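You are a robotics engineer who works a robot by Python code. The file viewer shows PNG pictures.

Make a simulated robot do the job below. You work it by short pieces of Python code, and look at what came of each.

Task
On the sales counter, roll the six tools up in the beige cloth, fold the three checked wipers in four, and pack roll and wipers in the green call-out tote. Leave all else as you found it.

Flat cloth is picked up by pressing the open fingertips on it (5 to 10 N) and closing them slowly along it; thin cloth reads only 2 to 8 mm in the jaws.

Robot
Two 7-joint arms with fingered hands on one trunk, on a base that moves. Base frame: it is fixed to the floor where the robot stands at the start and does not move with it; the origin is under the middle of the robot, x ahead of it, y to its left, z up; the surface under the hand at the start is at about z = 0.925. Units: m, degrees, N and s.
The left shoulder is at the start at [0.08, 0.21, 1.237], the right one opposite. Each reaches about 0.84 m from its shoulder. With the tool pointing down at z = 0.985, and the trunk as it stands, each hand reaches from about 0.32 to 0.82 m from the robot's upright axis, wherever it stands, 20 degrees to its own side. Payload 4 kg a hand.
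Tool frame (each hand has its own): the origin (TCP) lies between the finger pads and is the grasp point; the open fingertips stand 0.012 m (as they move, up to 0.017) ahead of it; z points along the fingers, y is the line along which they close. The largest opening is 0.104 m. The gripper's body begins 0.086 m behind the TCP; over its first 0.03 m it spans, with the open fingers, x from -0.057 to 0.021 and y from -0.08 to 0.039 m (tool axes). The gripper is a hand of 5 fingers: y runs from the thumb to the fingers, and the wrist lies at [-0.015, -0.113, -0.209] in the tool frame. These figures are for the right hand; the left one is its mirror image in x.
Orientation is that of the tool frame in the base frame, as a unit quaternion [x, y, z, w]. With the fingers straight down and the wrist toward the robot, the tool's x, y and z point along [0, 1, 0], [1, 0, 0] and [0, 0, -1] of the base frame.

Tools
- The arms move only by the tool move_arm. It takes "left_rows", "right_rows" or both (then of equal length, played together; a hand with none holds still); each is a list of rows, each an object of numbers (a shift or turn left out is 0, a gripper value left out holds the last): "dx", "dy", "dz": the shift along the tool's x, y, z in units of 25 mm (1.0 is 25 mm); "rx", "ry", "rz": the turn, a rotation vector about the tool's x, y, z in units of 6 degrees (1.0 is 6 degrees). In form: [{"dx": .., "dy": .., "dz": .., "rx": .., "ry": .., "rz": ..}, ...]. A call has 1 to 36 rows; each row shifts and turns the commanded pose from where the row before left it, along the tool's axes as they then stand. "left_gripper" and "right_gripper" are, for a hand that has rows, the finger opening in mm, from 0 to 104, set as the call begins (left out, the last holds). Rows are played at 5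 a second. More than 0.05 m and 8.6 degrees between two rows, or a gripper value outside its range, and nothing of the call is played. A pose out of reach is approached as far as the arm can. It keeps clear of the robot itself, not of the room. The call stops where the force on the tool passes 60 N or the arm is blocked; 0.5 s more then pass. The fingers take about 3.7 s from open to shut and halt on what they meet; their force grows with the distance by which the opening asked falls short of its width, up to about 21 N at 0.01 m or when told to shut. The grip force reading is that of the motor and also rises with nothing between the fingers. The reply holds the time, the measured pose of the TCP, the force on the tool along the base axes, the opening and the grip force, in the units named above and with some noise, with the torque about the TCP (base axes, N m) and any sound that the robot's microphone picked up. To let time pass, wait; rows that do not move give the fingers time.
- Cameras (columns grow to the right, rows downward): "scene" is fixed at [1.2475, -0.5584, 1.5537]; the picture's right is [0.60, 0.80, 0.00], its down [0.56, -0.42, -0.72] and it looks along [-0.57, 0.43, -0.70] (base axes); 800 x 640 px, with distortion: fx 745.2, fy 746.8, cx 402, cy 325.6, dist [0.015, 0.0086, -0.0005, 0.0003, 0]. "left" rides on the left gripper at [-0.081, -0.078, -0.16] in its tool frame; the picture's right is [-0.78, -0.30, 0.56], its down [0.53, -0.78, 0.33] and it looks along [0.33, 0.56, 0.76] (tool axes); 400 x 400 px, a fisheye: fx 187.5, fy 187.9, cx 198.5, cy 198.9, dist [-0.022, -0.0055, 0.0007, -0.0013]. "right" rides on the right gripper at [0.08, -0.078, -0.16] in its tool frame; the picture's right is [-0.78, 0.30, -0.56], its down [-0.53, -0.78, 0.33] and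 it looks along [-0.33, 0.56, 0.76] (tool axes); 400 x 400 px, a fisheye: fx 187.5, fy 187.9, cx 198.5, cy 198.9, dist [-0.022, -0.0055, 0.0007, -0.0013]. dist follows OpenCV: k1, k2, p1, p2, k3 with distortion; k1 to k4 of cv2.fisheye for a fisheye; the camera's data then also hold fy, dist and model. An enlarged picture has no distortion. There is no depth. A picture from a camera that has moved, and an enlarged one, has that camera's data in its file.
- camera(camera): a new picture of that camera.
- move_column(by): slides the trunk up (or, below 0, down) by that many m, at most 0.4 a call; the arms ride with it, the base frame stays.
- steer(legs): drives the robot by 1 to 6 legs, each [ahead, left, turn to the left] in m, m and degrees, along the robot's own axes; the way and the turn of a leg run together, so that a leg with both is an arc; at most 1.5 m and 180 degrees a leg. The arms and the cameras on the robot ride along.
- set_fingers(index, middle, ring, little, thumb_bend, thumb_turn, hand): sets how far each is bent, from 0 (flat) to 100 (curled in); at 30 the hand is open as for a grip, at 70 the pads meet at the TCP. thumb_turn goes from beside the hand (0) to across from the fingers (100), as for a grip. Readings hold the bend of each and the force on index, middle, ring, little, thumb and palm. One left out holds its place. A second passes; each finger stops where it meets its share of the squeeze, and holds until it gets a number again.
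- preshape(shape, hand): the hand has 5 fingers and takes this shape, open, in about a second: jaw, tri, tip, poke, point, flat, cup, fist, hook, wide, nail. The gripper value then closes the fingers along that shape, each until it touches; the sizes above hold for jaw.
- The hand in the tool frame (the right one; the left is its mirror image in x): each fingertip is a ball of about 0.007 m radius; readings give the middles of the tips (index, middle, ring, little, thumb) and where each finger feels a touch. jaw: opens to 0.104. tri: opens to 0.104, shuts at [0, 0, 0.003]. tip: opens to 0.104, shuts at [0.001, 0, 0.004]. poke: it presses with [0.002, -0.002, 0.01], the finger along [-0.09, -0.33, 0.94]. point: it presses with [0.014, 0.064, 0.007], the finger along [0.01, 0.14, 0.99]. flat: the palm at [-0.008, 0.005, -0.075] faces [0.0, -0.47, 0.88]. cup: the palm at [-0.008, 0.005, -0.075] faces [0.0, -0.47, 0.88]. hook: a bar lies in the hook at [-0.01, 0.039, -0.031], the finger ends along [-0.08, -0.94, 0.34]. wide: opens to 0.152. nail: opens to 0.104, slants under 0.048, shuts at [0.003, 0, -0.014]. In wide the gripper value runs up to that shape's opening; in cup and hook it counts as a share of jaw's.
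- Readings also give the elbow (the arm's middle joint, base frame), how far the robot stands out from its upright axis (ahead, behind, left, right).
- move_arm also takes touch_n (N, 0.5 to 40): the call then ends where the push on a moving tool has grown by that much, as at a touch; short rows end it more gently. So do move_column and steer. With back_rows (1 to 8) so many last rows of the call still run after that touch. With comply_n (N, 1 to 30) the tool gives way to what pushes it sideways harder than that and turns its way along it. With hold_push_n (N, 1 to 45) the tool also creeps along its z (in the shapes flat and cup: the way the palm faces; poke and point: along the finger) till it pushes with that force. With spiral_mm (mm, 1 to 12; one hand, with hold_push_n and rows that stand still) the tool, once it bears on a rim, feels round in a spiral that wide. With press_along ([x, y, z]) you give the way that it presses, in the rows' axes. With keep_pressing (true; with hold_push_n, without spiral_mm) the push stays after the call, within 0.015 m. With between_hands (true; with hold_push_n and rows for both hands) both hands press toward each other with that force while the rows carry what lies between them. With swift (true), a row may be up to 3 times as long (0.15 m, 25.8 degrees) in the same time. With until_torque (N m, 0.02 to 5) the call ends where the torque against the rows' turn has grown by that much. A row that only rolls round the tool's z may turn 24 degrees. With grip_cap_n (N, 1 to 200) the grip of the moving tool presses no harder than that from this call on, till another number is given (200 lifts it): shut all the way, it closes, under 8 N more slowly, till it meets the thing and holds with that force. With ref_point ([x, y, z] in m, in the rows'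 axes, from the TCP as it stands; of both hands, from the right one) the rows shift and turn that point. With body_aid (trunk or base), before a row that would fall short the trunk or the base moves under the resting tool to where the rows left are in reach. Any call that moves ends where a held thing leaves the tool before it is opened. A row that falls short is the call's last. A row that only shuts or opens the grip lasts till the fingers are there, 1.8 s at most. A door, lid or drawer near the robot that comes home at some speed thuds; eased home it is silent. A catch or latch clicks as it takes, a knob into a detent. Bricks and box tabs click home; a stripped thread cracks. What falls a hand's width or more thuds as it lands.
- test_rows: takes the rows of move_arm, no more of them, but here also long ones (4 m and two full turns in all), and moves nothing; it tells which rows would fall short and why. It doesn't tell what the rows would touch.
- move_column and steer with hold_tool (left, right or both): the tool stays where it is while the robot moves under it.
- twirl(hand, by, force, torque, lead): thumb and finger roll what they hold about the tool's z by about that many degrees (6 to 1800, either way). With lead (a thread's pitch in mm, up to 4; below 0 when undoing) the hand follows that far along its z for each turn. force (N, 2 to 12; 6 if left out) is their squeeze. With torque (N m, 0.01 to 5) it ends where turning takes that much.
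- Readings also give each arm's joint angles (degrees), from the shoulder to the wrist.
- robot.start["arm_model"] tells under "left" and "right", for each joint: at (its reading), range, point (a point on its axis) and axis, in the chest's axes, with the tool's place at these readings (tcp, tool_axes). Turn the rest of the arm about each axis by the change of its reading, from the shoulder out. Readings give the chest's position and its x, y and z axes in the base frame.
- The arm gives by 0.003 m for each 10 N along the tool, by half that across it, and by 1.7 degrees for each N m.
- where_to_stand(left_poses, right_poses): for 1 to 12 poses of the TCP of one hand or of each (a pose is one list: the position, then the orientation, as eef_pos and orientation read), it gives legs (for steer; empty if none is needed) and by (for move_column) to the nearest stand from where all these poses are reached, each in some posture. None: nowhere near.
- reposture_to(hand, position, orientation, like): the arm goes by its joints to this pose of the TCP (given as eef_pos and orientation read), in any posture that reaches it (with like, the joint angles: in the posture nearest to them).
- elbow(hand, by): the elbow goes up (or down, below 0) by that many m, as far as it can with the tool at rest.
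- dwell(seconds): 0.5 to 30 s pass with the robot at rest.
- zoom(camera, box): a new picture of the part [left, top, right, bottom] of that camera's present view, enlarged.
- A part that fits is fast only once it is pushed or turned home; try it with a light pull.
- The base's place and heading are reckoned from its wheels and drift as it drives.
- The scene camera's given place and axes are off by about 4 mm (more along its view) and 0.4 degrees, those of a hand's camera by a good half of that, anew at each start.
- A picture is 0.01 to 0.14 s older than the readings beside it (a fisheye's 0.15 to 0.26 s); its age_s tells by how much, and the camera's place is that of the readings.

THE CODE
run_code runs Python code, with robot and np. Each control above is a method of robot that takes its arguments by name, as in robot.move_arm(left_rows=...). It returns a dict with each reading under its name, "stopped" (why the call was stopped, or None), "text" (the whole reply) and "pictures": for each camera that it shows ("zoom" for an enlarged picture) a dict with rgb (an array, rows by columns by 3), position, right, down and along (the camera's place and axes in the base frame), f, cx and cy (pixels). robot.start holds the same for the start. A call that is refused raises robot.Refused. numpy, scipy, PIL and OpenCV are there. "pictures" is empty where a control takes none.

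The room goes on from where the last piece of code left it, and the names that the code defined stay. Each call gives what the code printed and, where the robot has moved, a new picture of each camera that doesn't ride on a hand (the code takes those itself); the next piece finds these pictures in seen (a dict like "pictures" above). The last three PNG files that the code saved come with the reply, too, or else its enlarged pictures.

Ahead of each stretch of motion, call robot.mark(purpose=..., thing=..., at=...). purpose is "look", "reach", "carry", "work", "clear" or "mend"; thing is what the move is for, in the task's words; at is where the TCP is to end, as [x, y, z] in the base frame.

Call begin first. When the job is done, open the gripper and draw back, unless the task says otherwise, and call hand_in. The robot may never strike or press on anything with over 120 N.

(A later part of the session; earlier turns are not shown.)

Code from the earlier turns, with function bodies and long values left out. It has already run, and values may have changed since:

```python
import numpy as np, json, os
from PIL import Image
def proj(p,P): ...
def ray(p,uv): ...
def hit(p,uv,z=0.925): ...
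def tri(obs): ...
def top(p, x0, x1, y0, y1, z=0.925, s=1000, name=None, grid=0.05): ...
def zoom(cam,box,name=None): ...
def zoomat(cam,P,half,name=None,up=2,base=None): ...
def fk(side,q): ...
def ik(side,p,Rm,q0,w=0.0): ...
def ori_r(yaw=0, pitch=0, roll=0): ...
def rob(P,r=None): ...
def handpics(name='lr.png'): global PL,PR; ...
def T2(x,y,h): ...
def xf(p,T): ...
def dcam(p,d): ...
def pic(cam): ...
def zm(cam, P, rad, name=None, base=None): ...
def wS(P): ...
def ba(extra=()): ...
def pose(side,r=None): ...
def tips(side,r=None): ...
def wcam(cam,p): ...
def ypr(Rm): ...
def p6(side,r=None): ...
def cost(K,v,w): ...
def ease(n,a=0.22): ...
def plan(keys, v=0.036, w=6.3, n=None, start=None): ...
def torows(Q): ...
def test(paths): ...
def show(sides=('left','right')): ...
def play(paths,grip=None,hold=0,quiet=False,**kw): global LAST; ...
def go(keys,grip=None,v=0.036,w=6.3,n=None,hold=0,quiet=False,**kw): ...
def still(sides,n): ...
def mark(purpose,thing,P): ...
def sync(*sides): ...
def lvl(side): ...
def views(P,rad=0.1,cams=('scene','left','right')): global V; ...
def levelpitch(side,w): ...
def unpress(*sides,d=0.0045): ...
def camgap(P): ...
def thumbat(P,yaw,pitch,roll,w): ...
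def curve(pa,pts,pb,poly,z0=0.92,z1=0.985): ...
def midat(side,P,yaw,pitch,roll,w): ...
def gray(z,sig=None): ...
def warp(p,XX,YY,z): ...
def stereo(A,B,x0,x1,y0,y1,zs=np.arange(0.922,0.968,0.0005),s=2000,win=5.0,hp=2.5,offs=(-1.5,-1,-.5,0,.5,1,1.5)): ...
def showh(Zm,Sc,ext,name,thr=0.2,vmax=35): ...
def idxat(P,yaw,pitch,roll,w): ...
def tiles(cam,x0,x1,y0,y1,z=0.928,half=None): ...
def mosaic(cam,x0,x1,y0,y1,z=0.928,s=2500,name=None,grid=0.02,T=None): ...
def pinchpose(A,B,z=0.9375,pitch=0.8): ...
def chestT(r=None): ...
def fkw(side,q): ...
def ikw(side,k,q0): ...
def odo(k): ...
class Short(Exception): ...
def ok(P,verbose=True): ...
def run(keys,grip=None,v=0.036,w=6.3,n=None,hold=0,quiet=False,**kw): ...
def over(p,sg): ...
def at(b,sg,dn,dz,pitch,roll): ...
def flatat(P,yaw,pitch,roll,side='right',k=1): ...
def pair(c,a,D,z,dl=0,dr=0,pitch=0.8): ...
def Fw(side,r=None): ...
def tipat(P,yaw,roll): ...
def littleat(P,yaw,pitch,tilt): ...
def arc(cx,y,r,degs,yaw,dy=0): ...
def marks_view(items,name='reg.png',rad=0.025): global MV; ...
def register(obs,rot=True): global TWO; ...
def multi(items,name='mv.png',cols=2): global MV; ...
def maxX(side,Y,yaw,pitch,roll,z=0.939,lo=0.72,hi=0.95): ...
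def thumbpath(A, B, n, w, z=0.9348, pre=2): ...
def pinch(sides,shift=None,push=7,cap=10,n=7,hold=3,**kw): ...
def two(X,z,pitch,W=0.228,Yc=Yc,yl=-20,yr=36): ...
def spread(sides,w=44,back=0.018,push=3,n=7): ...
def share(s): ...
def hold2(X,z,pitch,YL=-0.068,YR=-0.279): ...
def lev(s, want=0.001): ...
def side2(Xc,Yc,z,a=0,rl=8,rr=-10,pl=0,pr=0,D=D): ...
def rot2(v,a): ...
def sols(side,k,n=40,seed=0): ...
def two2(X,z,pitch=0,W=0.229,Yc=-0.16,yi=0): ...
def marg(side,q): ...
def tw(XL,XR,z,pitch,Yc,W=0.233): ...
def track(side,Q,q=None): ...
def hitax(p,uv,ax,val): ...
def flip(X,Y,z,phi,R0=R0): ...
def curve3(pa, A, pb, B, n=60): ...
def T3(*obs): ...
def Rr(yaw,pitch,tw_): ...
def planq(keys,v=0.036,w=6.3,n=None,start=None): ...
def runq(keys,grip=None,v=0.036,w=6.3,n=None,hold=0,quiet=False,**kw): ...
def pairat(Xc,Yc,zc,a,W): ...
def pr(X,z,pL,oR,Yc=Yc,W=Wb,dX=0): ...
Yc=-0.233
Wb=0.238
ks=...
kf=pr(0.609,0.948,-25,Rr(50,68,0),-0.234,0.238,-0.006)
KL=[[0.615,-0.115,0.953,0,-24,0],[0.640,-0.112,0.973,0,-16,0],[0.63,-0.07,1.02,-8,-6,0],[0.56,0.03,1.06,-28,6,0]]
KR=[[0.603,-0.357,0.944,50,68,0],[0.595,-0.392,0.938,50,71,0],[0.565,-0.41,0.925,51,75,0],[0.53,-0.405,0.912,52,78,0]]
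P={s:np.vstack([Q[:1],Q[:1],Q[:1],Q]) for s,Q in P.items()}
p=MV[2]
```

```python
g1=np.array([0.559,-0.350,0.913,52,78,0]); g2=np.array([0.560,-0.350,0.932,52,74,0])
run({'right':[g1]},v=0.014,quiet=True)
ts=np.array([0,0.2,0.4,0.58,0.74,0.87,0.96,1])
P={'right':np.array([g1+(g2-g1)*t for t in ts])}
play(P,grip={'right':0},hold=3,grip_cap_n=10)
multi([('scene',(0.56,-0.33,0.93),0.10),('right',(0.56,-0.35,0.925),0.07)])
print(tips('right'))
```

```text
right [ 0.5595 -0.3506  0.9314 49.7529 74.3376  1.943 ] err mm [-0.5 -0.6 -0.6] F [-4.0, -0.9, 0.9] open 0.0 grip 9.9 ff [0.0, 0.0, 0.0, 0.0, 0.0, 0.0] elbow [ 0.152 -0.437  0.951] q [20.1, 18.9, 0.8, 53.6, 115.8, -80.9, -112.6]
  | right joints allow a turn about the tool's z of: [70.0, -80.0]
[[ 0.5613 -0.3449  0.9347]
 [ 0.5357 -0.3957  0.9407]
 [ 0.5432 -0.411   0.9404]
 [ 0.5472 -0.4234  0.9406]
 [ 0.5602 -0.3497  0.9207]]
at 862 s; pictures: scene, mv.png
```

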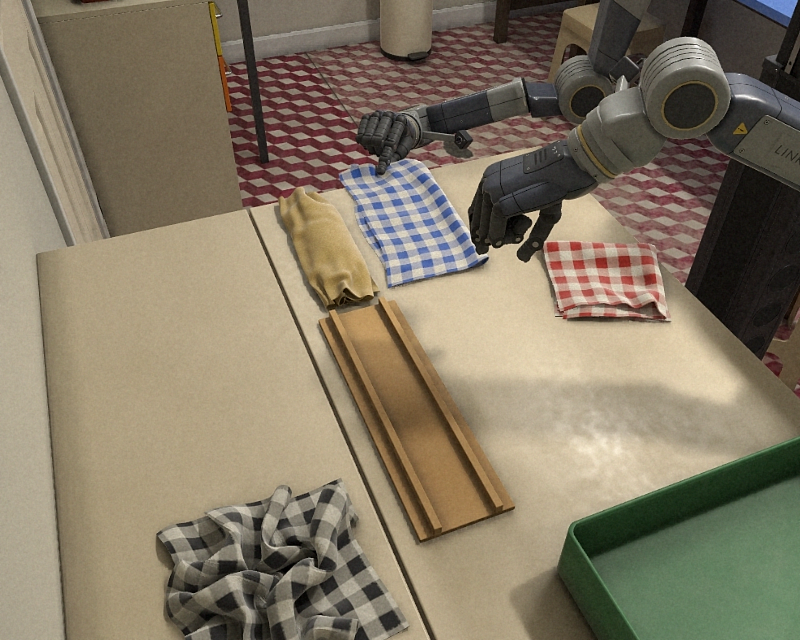

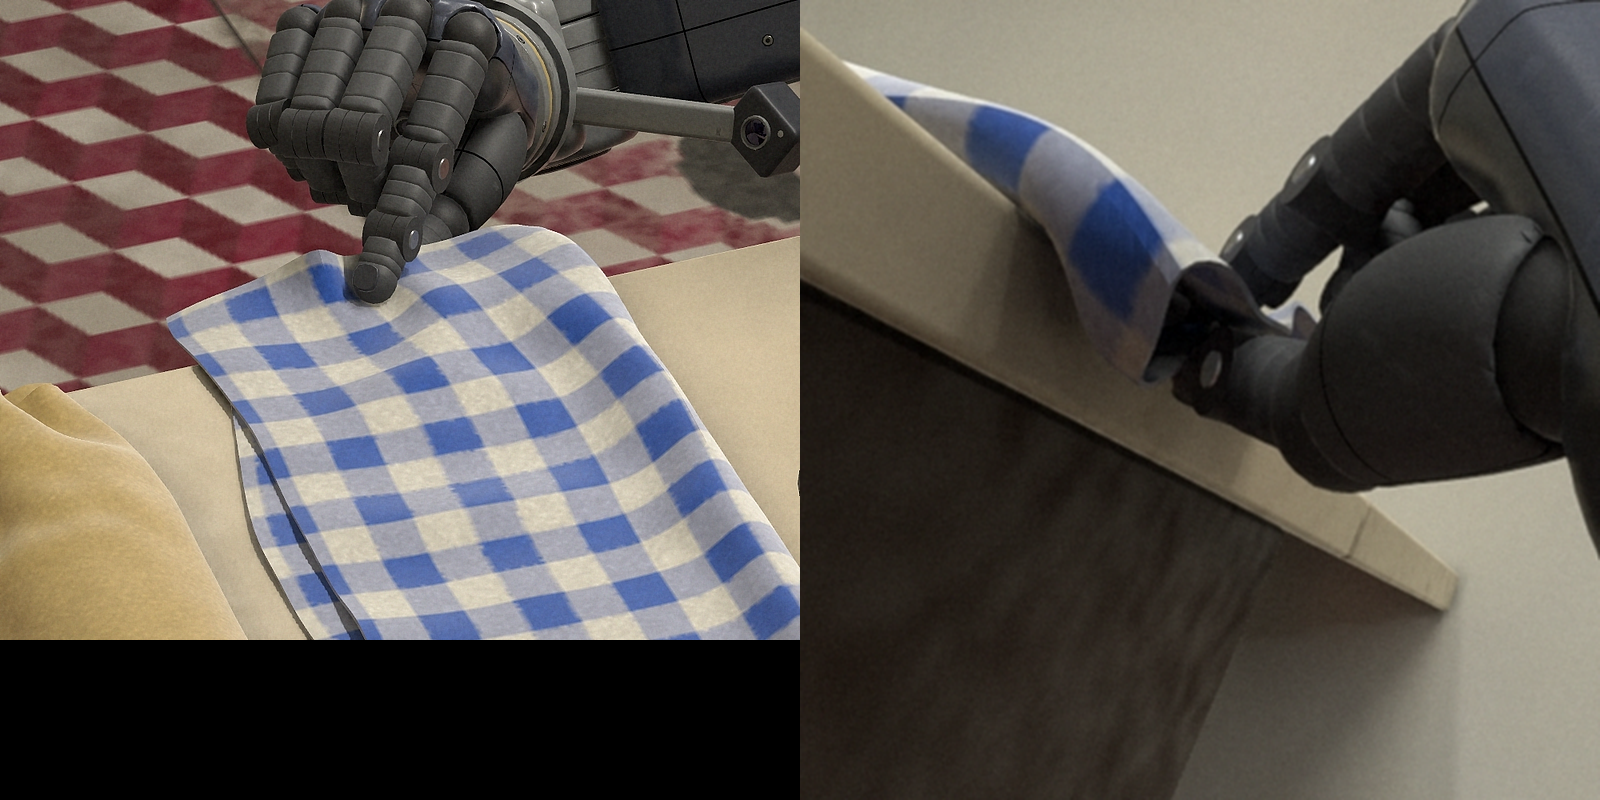

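```python
z=zm('right',(0.555,-0.35,0.92),0.035); a=z['rgb'].astype(float); a=np.clip(255*(a/255)**0.5,0,255).astype(np.uint8)
Image.fromarray(a).resize((1200,1200),Image.LANCZOS).save('z.png')
print(proj(z,tips('right')[[0,4]])*1.5, proj(z,[[0.56,-0.337,0.925],[0.56,-0.337,0.90],[0.60,-0.337,0.925],[0.60,-0.357,0.90]])*1.5)
```

```text
[[685.8771 362.8785]
 [645.1712 572.4762]] [[ 519.2663  446.9607]
 [ 341.6844  794.7637]
 [ 720.1722  614.2206]
 [ 798.4989 1029.8894]]
at 862 s; pictures: z.png
```

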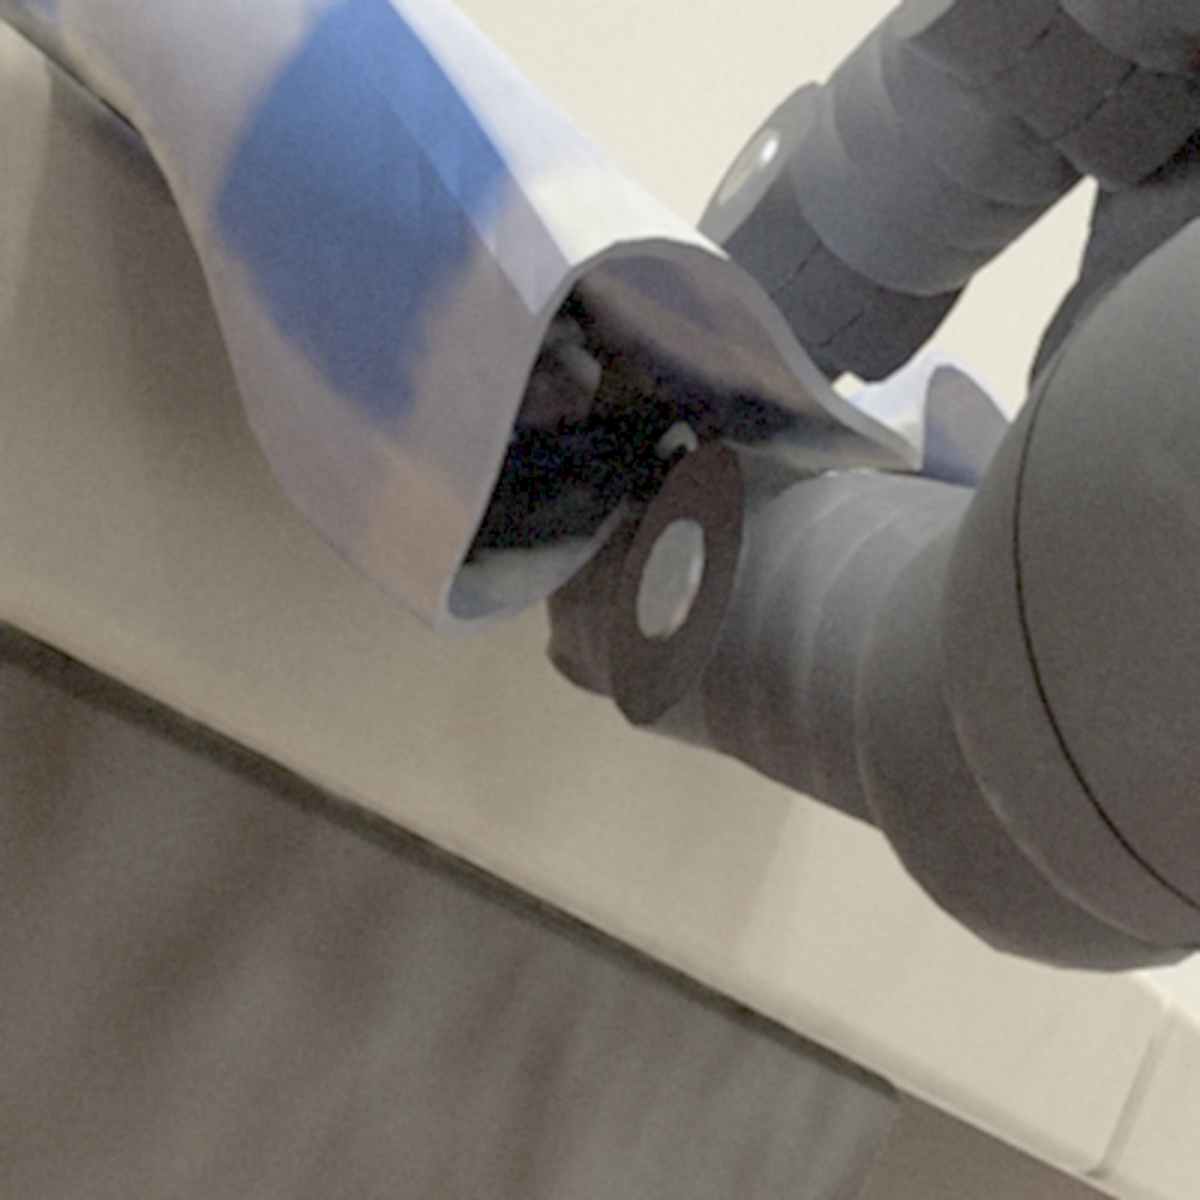

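```python
K=[flip(0.560,-0.340,0.968,24),flip(0.560,-0.305,0.998,46)]
mark('work','blue checked wiper',[0.565,-0.122,0.957])
runq({'right':K},v=0.02,hold=1)
multi([('scene',(0.56,-0.30,0.97),0.10),('left',(0.56,-0.3,0.97),0.10),('right',(0.56,-0.31,0.98),0.07)])
```

```text
right [  0.5602  -0.3057   0.9975  78.0849  31.2449 -30.8007] err mm [ 0.2 -0.7 -0.5] F [-1.7, -0.6, -0.4] open 0.0 grip 10.3 ff [0.0, 0.1, 0.0, 0.0, 0.0, 0.1] elbow [ 0.163 -0.449  0.954] q [21.4, 21.7, -13.7, 94.1, 66.7, -70.8, -82.7]
  | right joints allow a turn about the tool's z of: [320.0, -250.0]
at 864 s; pictures: scene, mv.png
```

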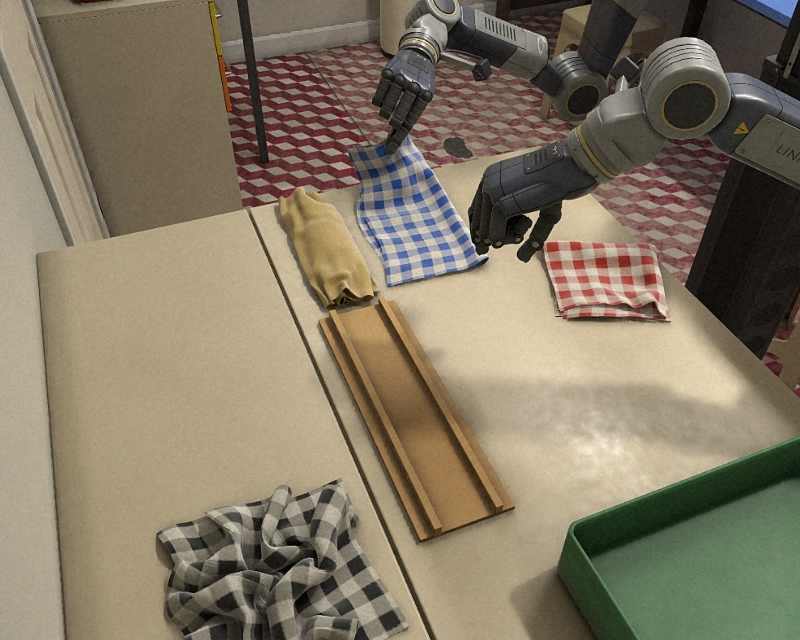

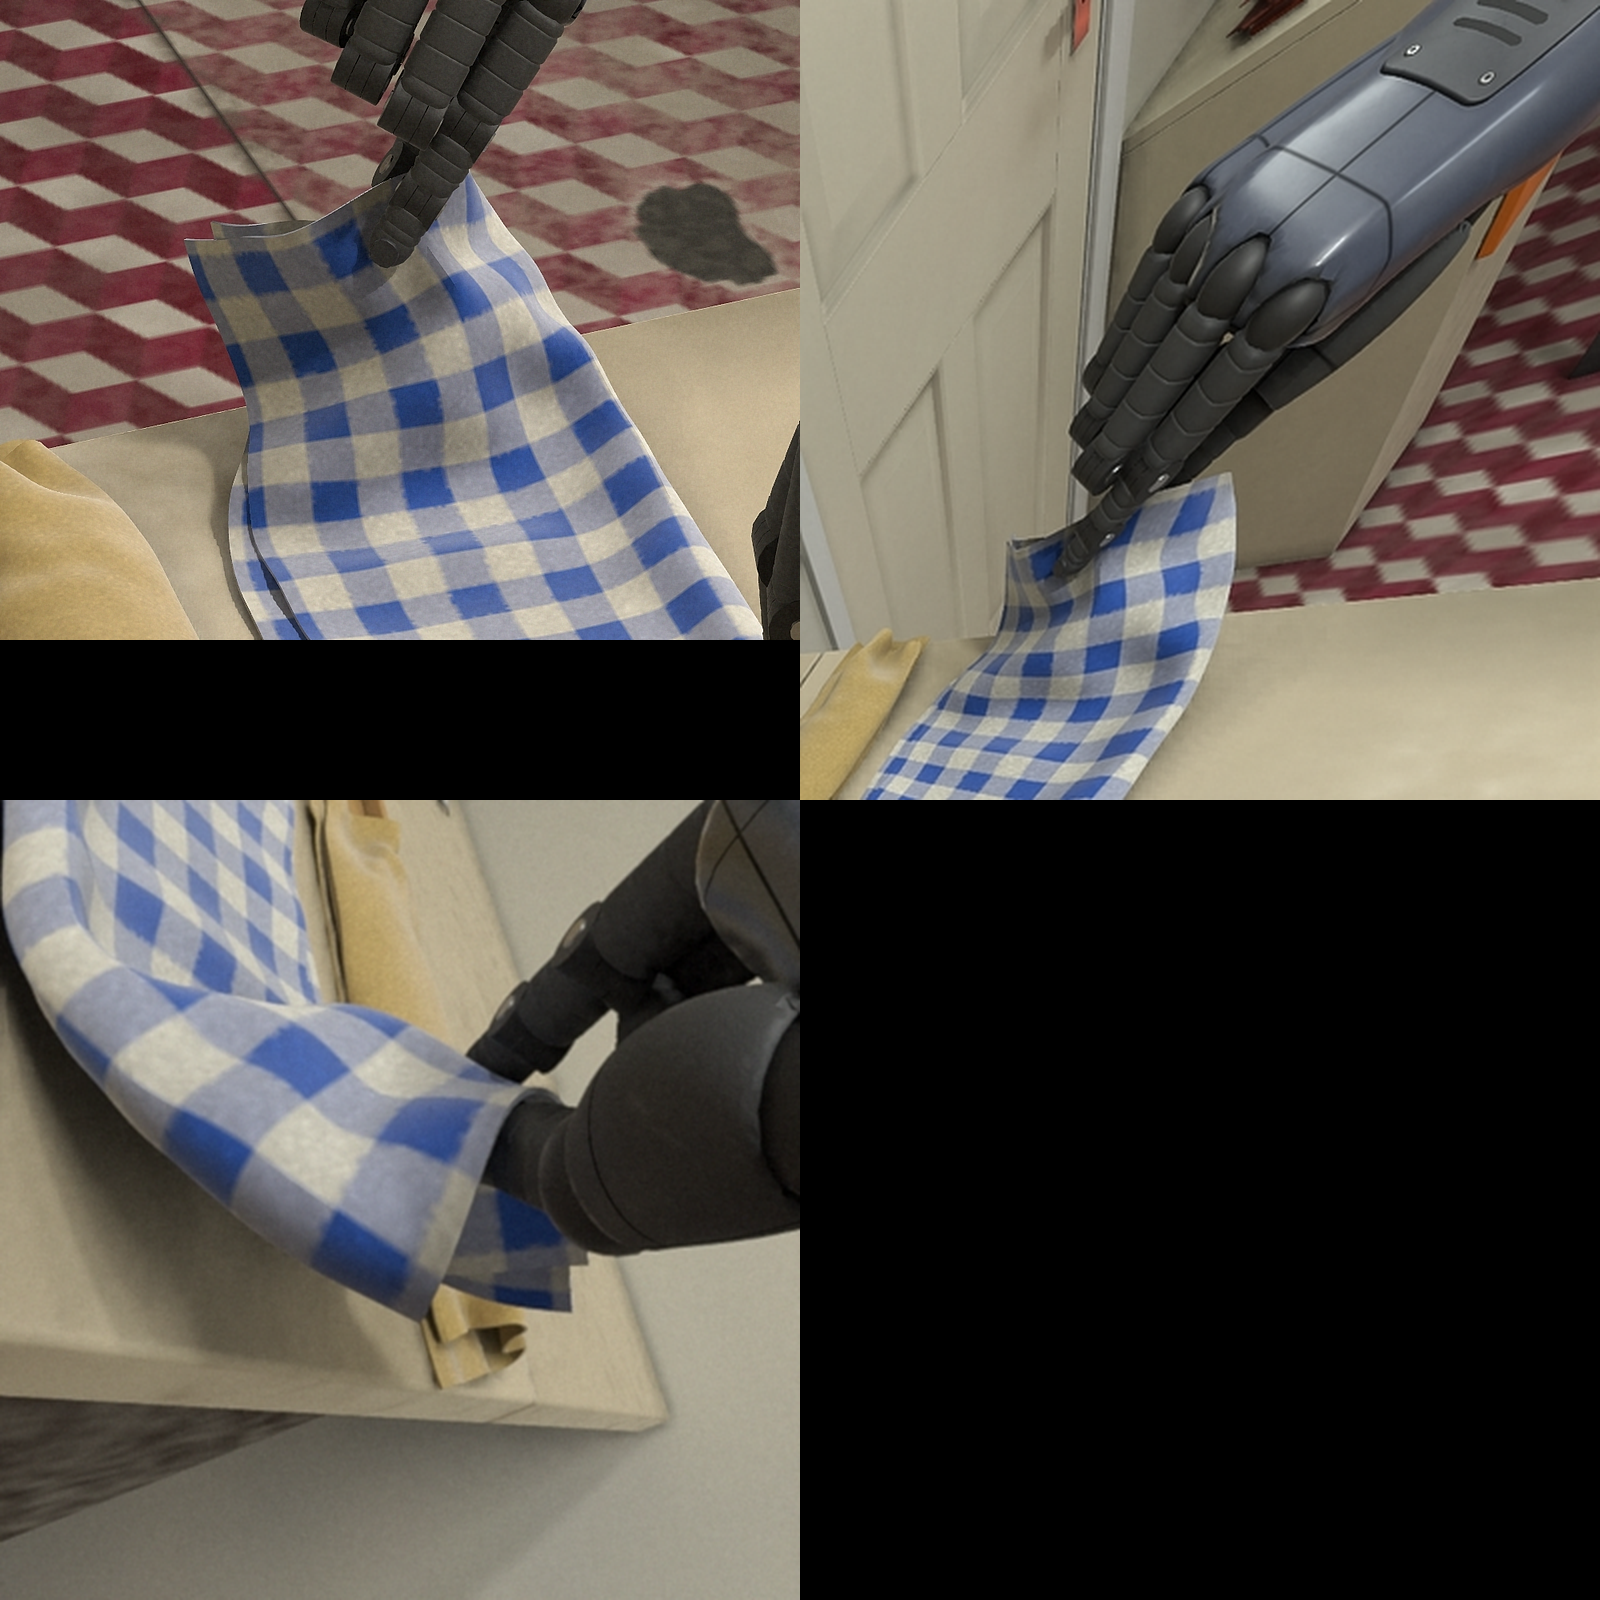

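```python
K=[flip(0.562,-0.255,1.015,62),flip(0.565,-0.205,1.008,70),flip(0.567,-0.162,0.984,74)]
KL=[[0.55,0.07,1.06,-28,6,0],[0.54,0.12,1.06,-28,6,0],[0.53,0.16,1.06,-28,6,0]]
runq({'right':K,'left':KL},v=0.02,w=5,hold=1)
multi([('scene',(0.565,-0.18,0.96),0.12),('left',(0.565,-0.18,0.96),0.12),('right',(0.565,-0.18,0.96),0.10)])
```

```text
right [  0.5679  -0.1629   0.9836  79.862    3.657  -36.3082] err mm [ 0.9 -0.9 -0.4] F [-1.3, -1.3, -0.2] open 0.0 grip 10.1 ff [0.0, 0.1, 0.0, 0.0, 0.1, 0.0] elbow [ 0.236 -0.419  0.985] q [-0.7, 35.0, -30.0, 91.0, 25.7, -68.1, -54.6]
left [  0.5299   0.1609   1.0621 -27.8579   5.833    0.2099] err mm [-0.1  0.9  2.1] F [-1.7, 0.8, 0.6] open 0.0308 grip 0.1 ff [0.0, 0.1, 0.0, 0.0, 0.1, 0.1] elbow [0.149 0.279 1.128] q [72.1, 69.7, -62.6, 87.8, 81.6, -74.5, -21.0]
  | left joints allow a turn about the tool's z of: [130.0, -200.0]
  | right joints allow a turn about the tool's z of: [220.0, -160.0]
at 868 s; pictures: scene, mv.png
```

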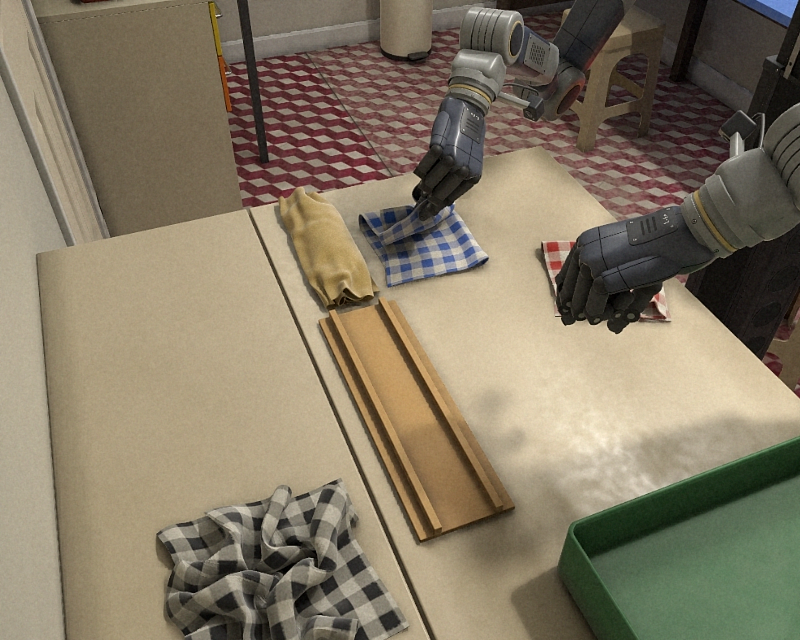

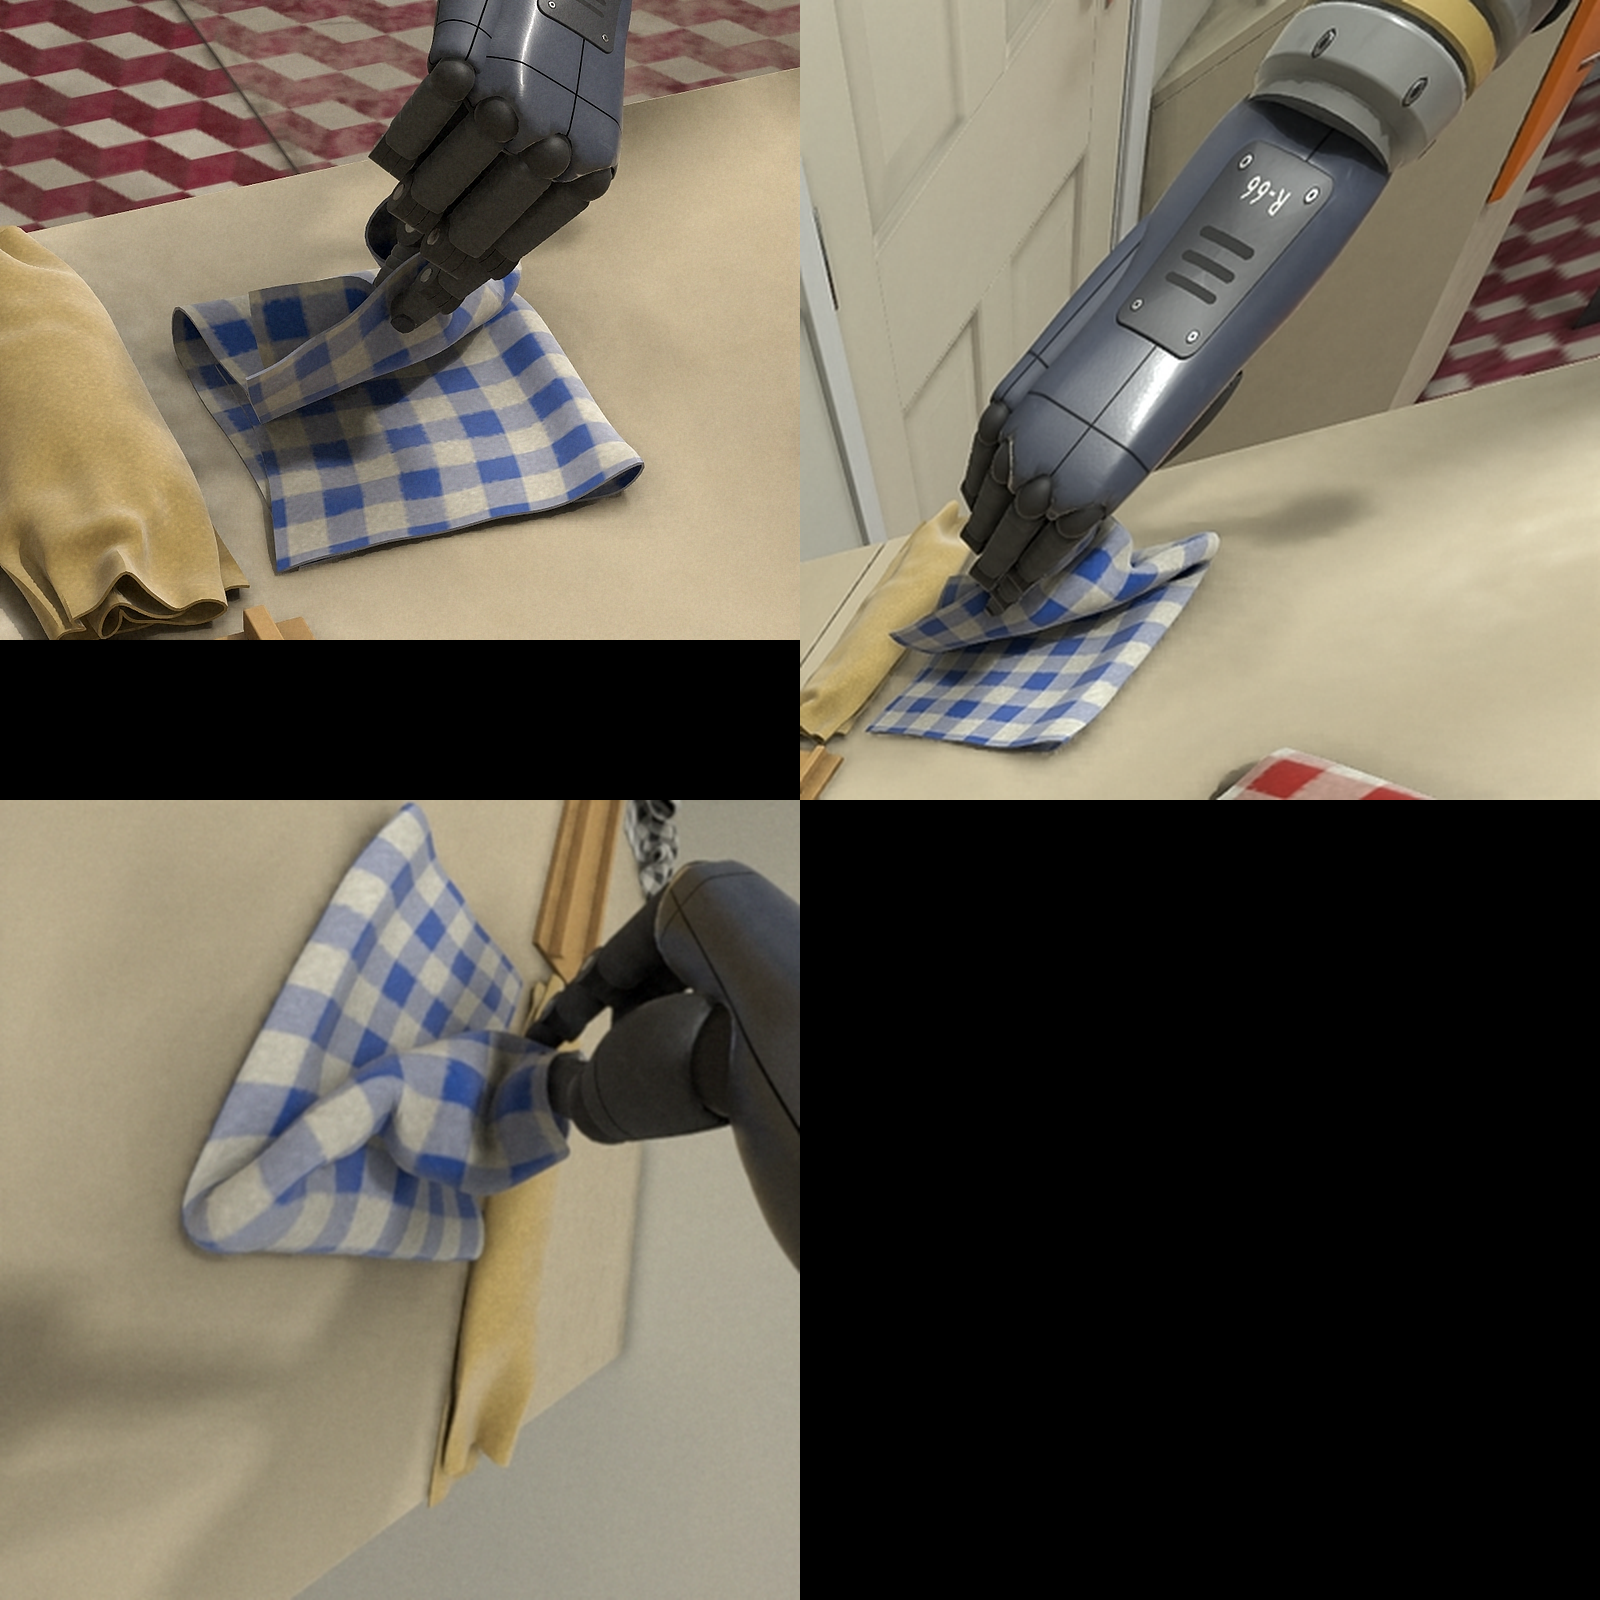

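```python
K=[flip(0.568,-0.143,0.974,100),flip(0.569,-0.128,0.967,128)]
runq({'right':K},v=0.016,w=6.5,hold=1)
multi([('scene',(0.565,-0.17,0.95),0.11),('left',(0.565,-0.17,0.95),0.11),('right',(0.565,-0.17,0.95),0.10)])
```

```text
right [  0.5693  -0.1292   0.9681  74.8432 -49.4039 -48.3423] err mm [ 0.3 -1.2  1.1] F [-1.3, -2.1, 1.6] open 0.0 grip 9.4 ff [0.0, 0.0, 0.0, 0.1, 0.1, 0.0] elbow [ 0.313 -0.318  1.078] q [-25.0, 59.7, -46.7, 55.5, 3.9, -92.8, -51.2]
  | right joints allow a turn about the tool's z of: [130.0, -40.0]
at 871 s; pictures: scene, mv.png
```

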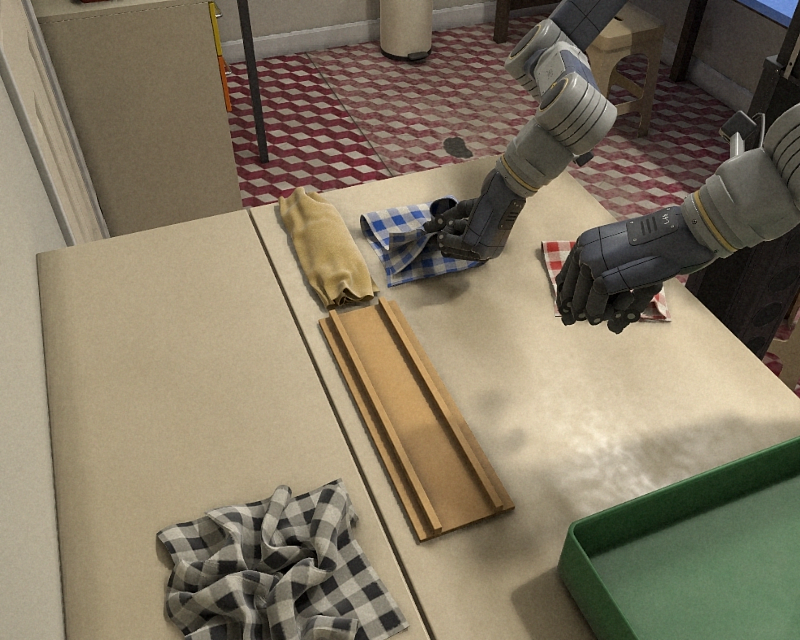

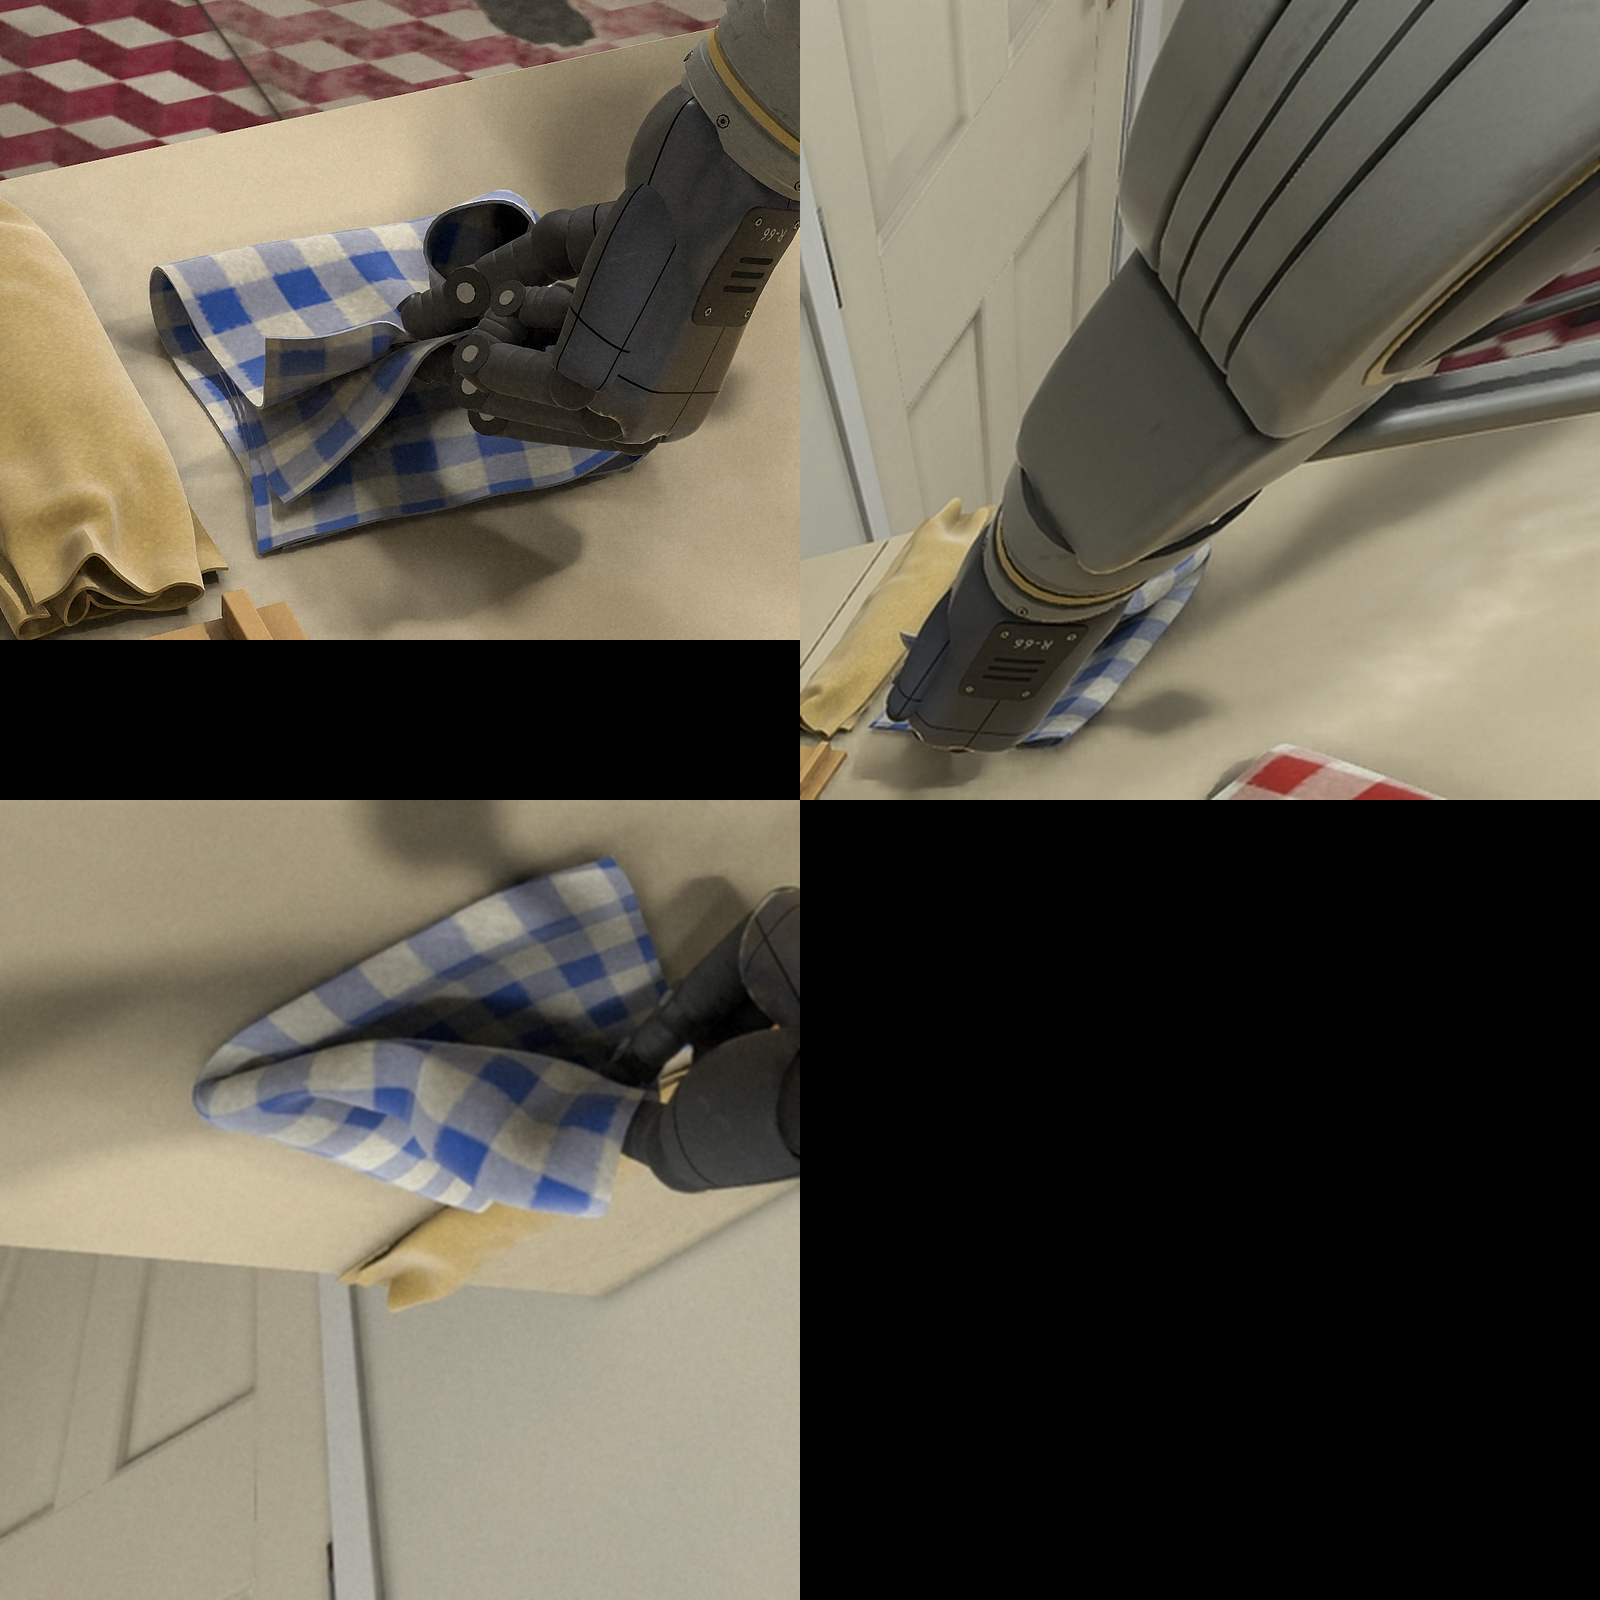

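```python
runq({'right':[flip(0.574,-0.123,0.961,126)]},v=0.01,quiet=True)
K=[flip(0.573,-0.118,0.965,124),flip(0.565,-0.086,0.973,118),flip(0.555,-0.07,1.01,95),flip(0.55,-0.10,1.04,75)]
P=planq({'right':K},v=0.018,w=5)
P={s:np.vstack([Q[:1],Q[:1],Q[:1],Q]) for s,Q in P.items()}
assert ok(P)
mark('clear','blue checked wiper',K[-1])
play(P,grip={'right':24})
multi([('scene',(0.565,-0.17,0.95),0.10),('left',(0.565,-0.17,0.95),0.10),('right',(0.565,-0.17,0.95),0.10)])
```

```text
right [  0.5513  -0.1017   1.0407  80.097    2.5178 -36.6228] err mm [ 1.3 -1.7  0.7] F [-1.5, -0.8, -1.0] open 0.0253 grip 0.1 ff [0.1, 0.1, 0.0, 0.1, 0.0, 0.0] elbow [ 0.274 -0.379  1.015] q [-12.1, 44.6, -28.2, 89.7, 20.1, -75.8, -44.3]
  | right joints allow a turn about the tool's z of: [210.0, -150.0]
at 876 s; pictures: scene, mv.png
```

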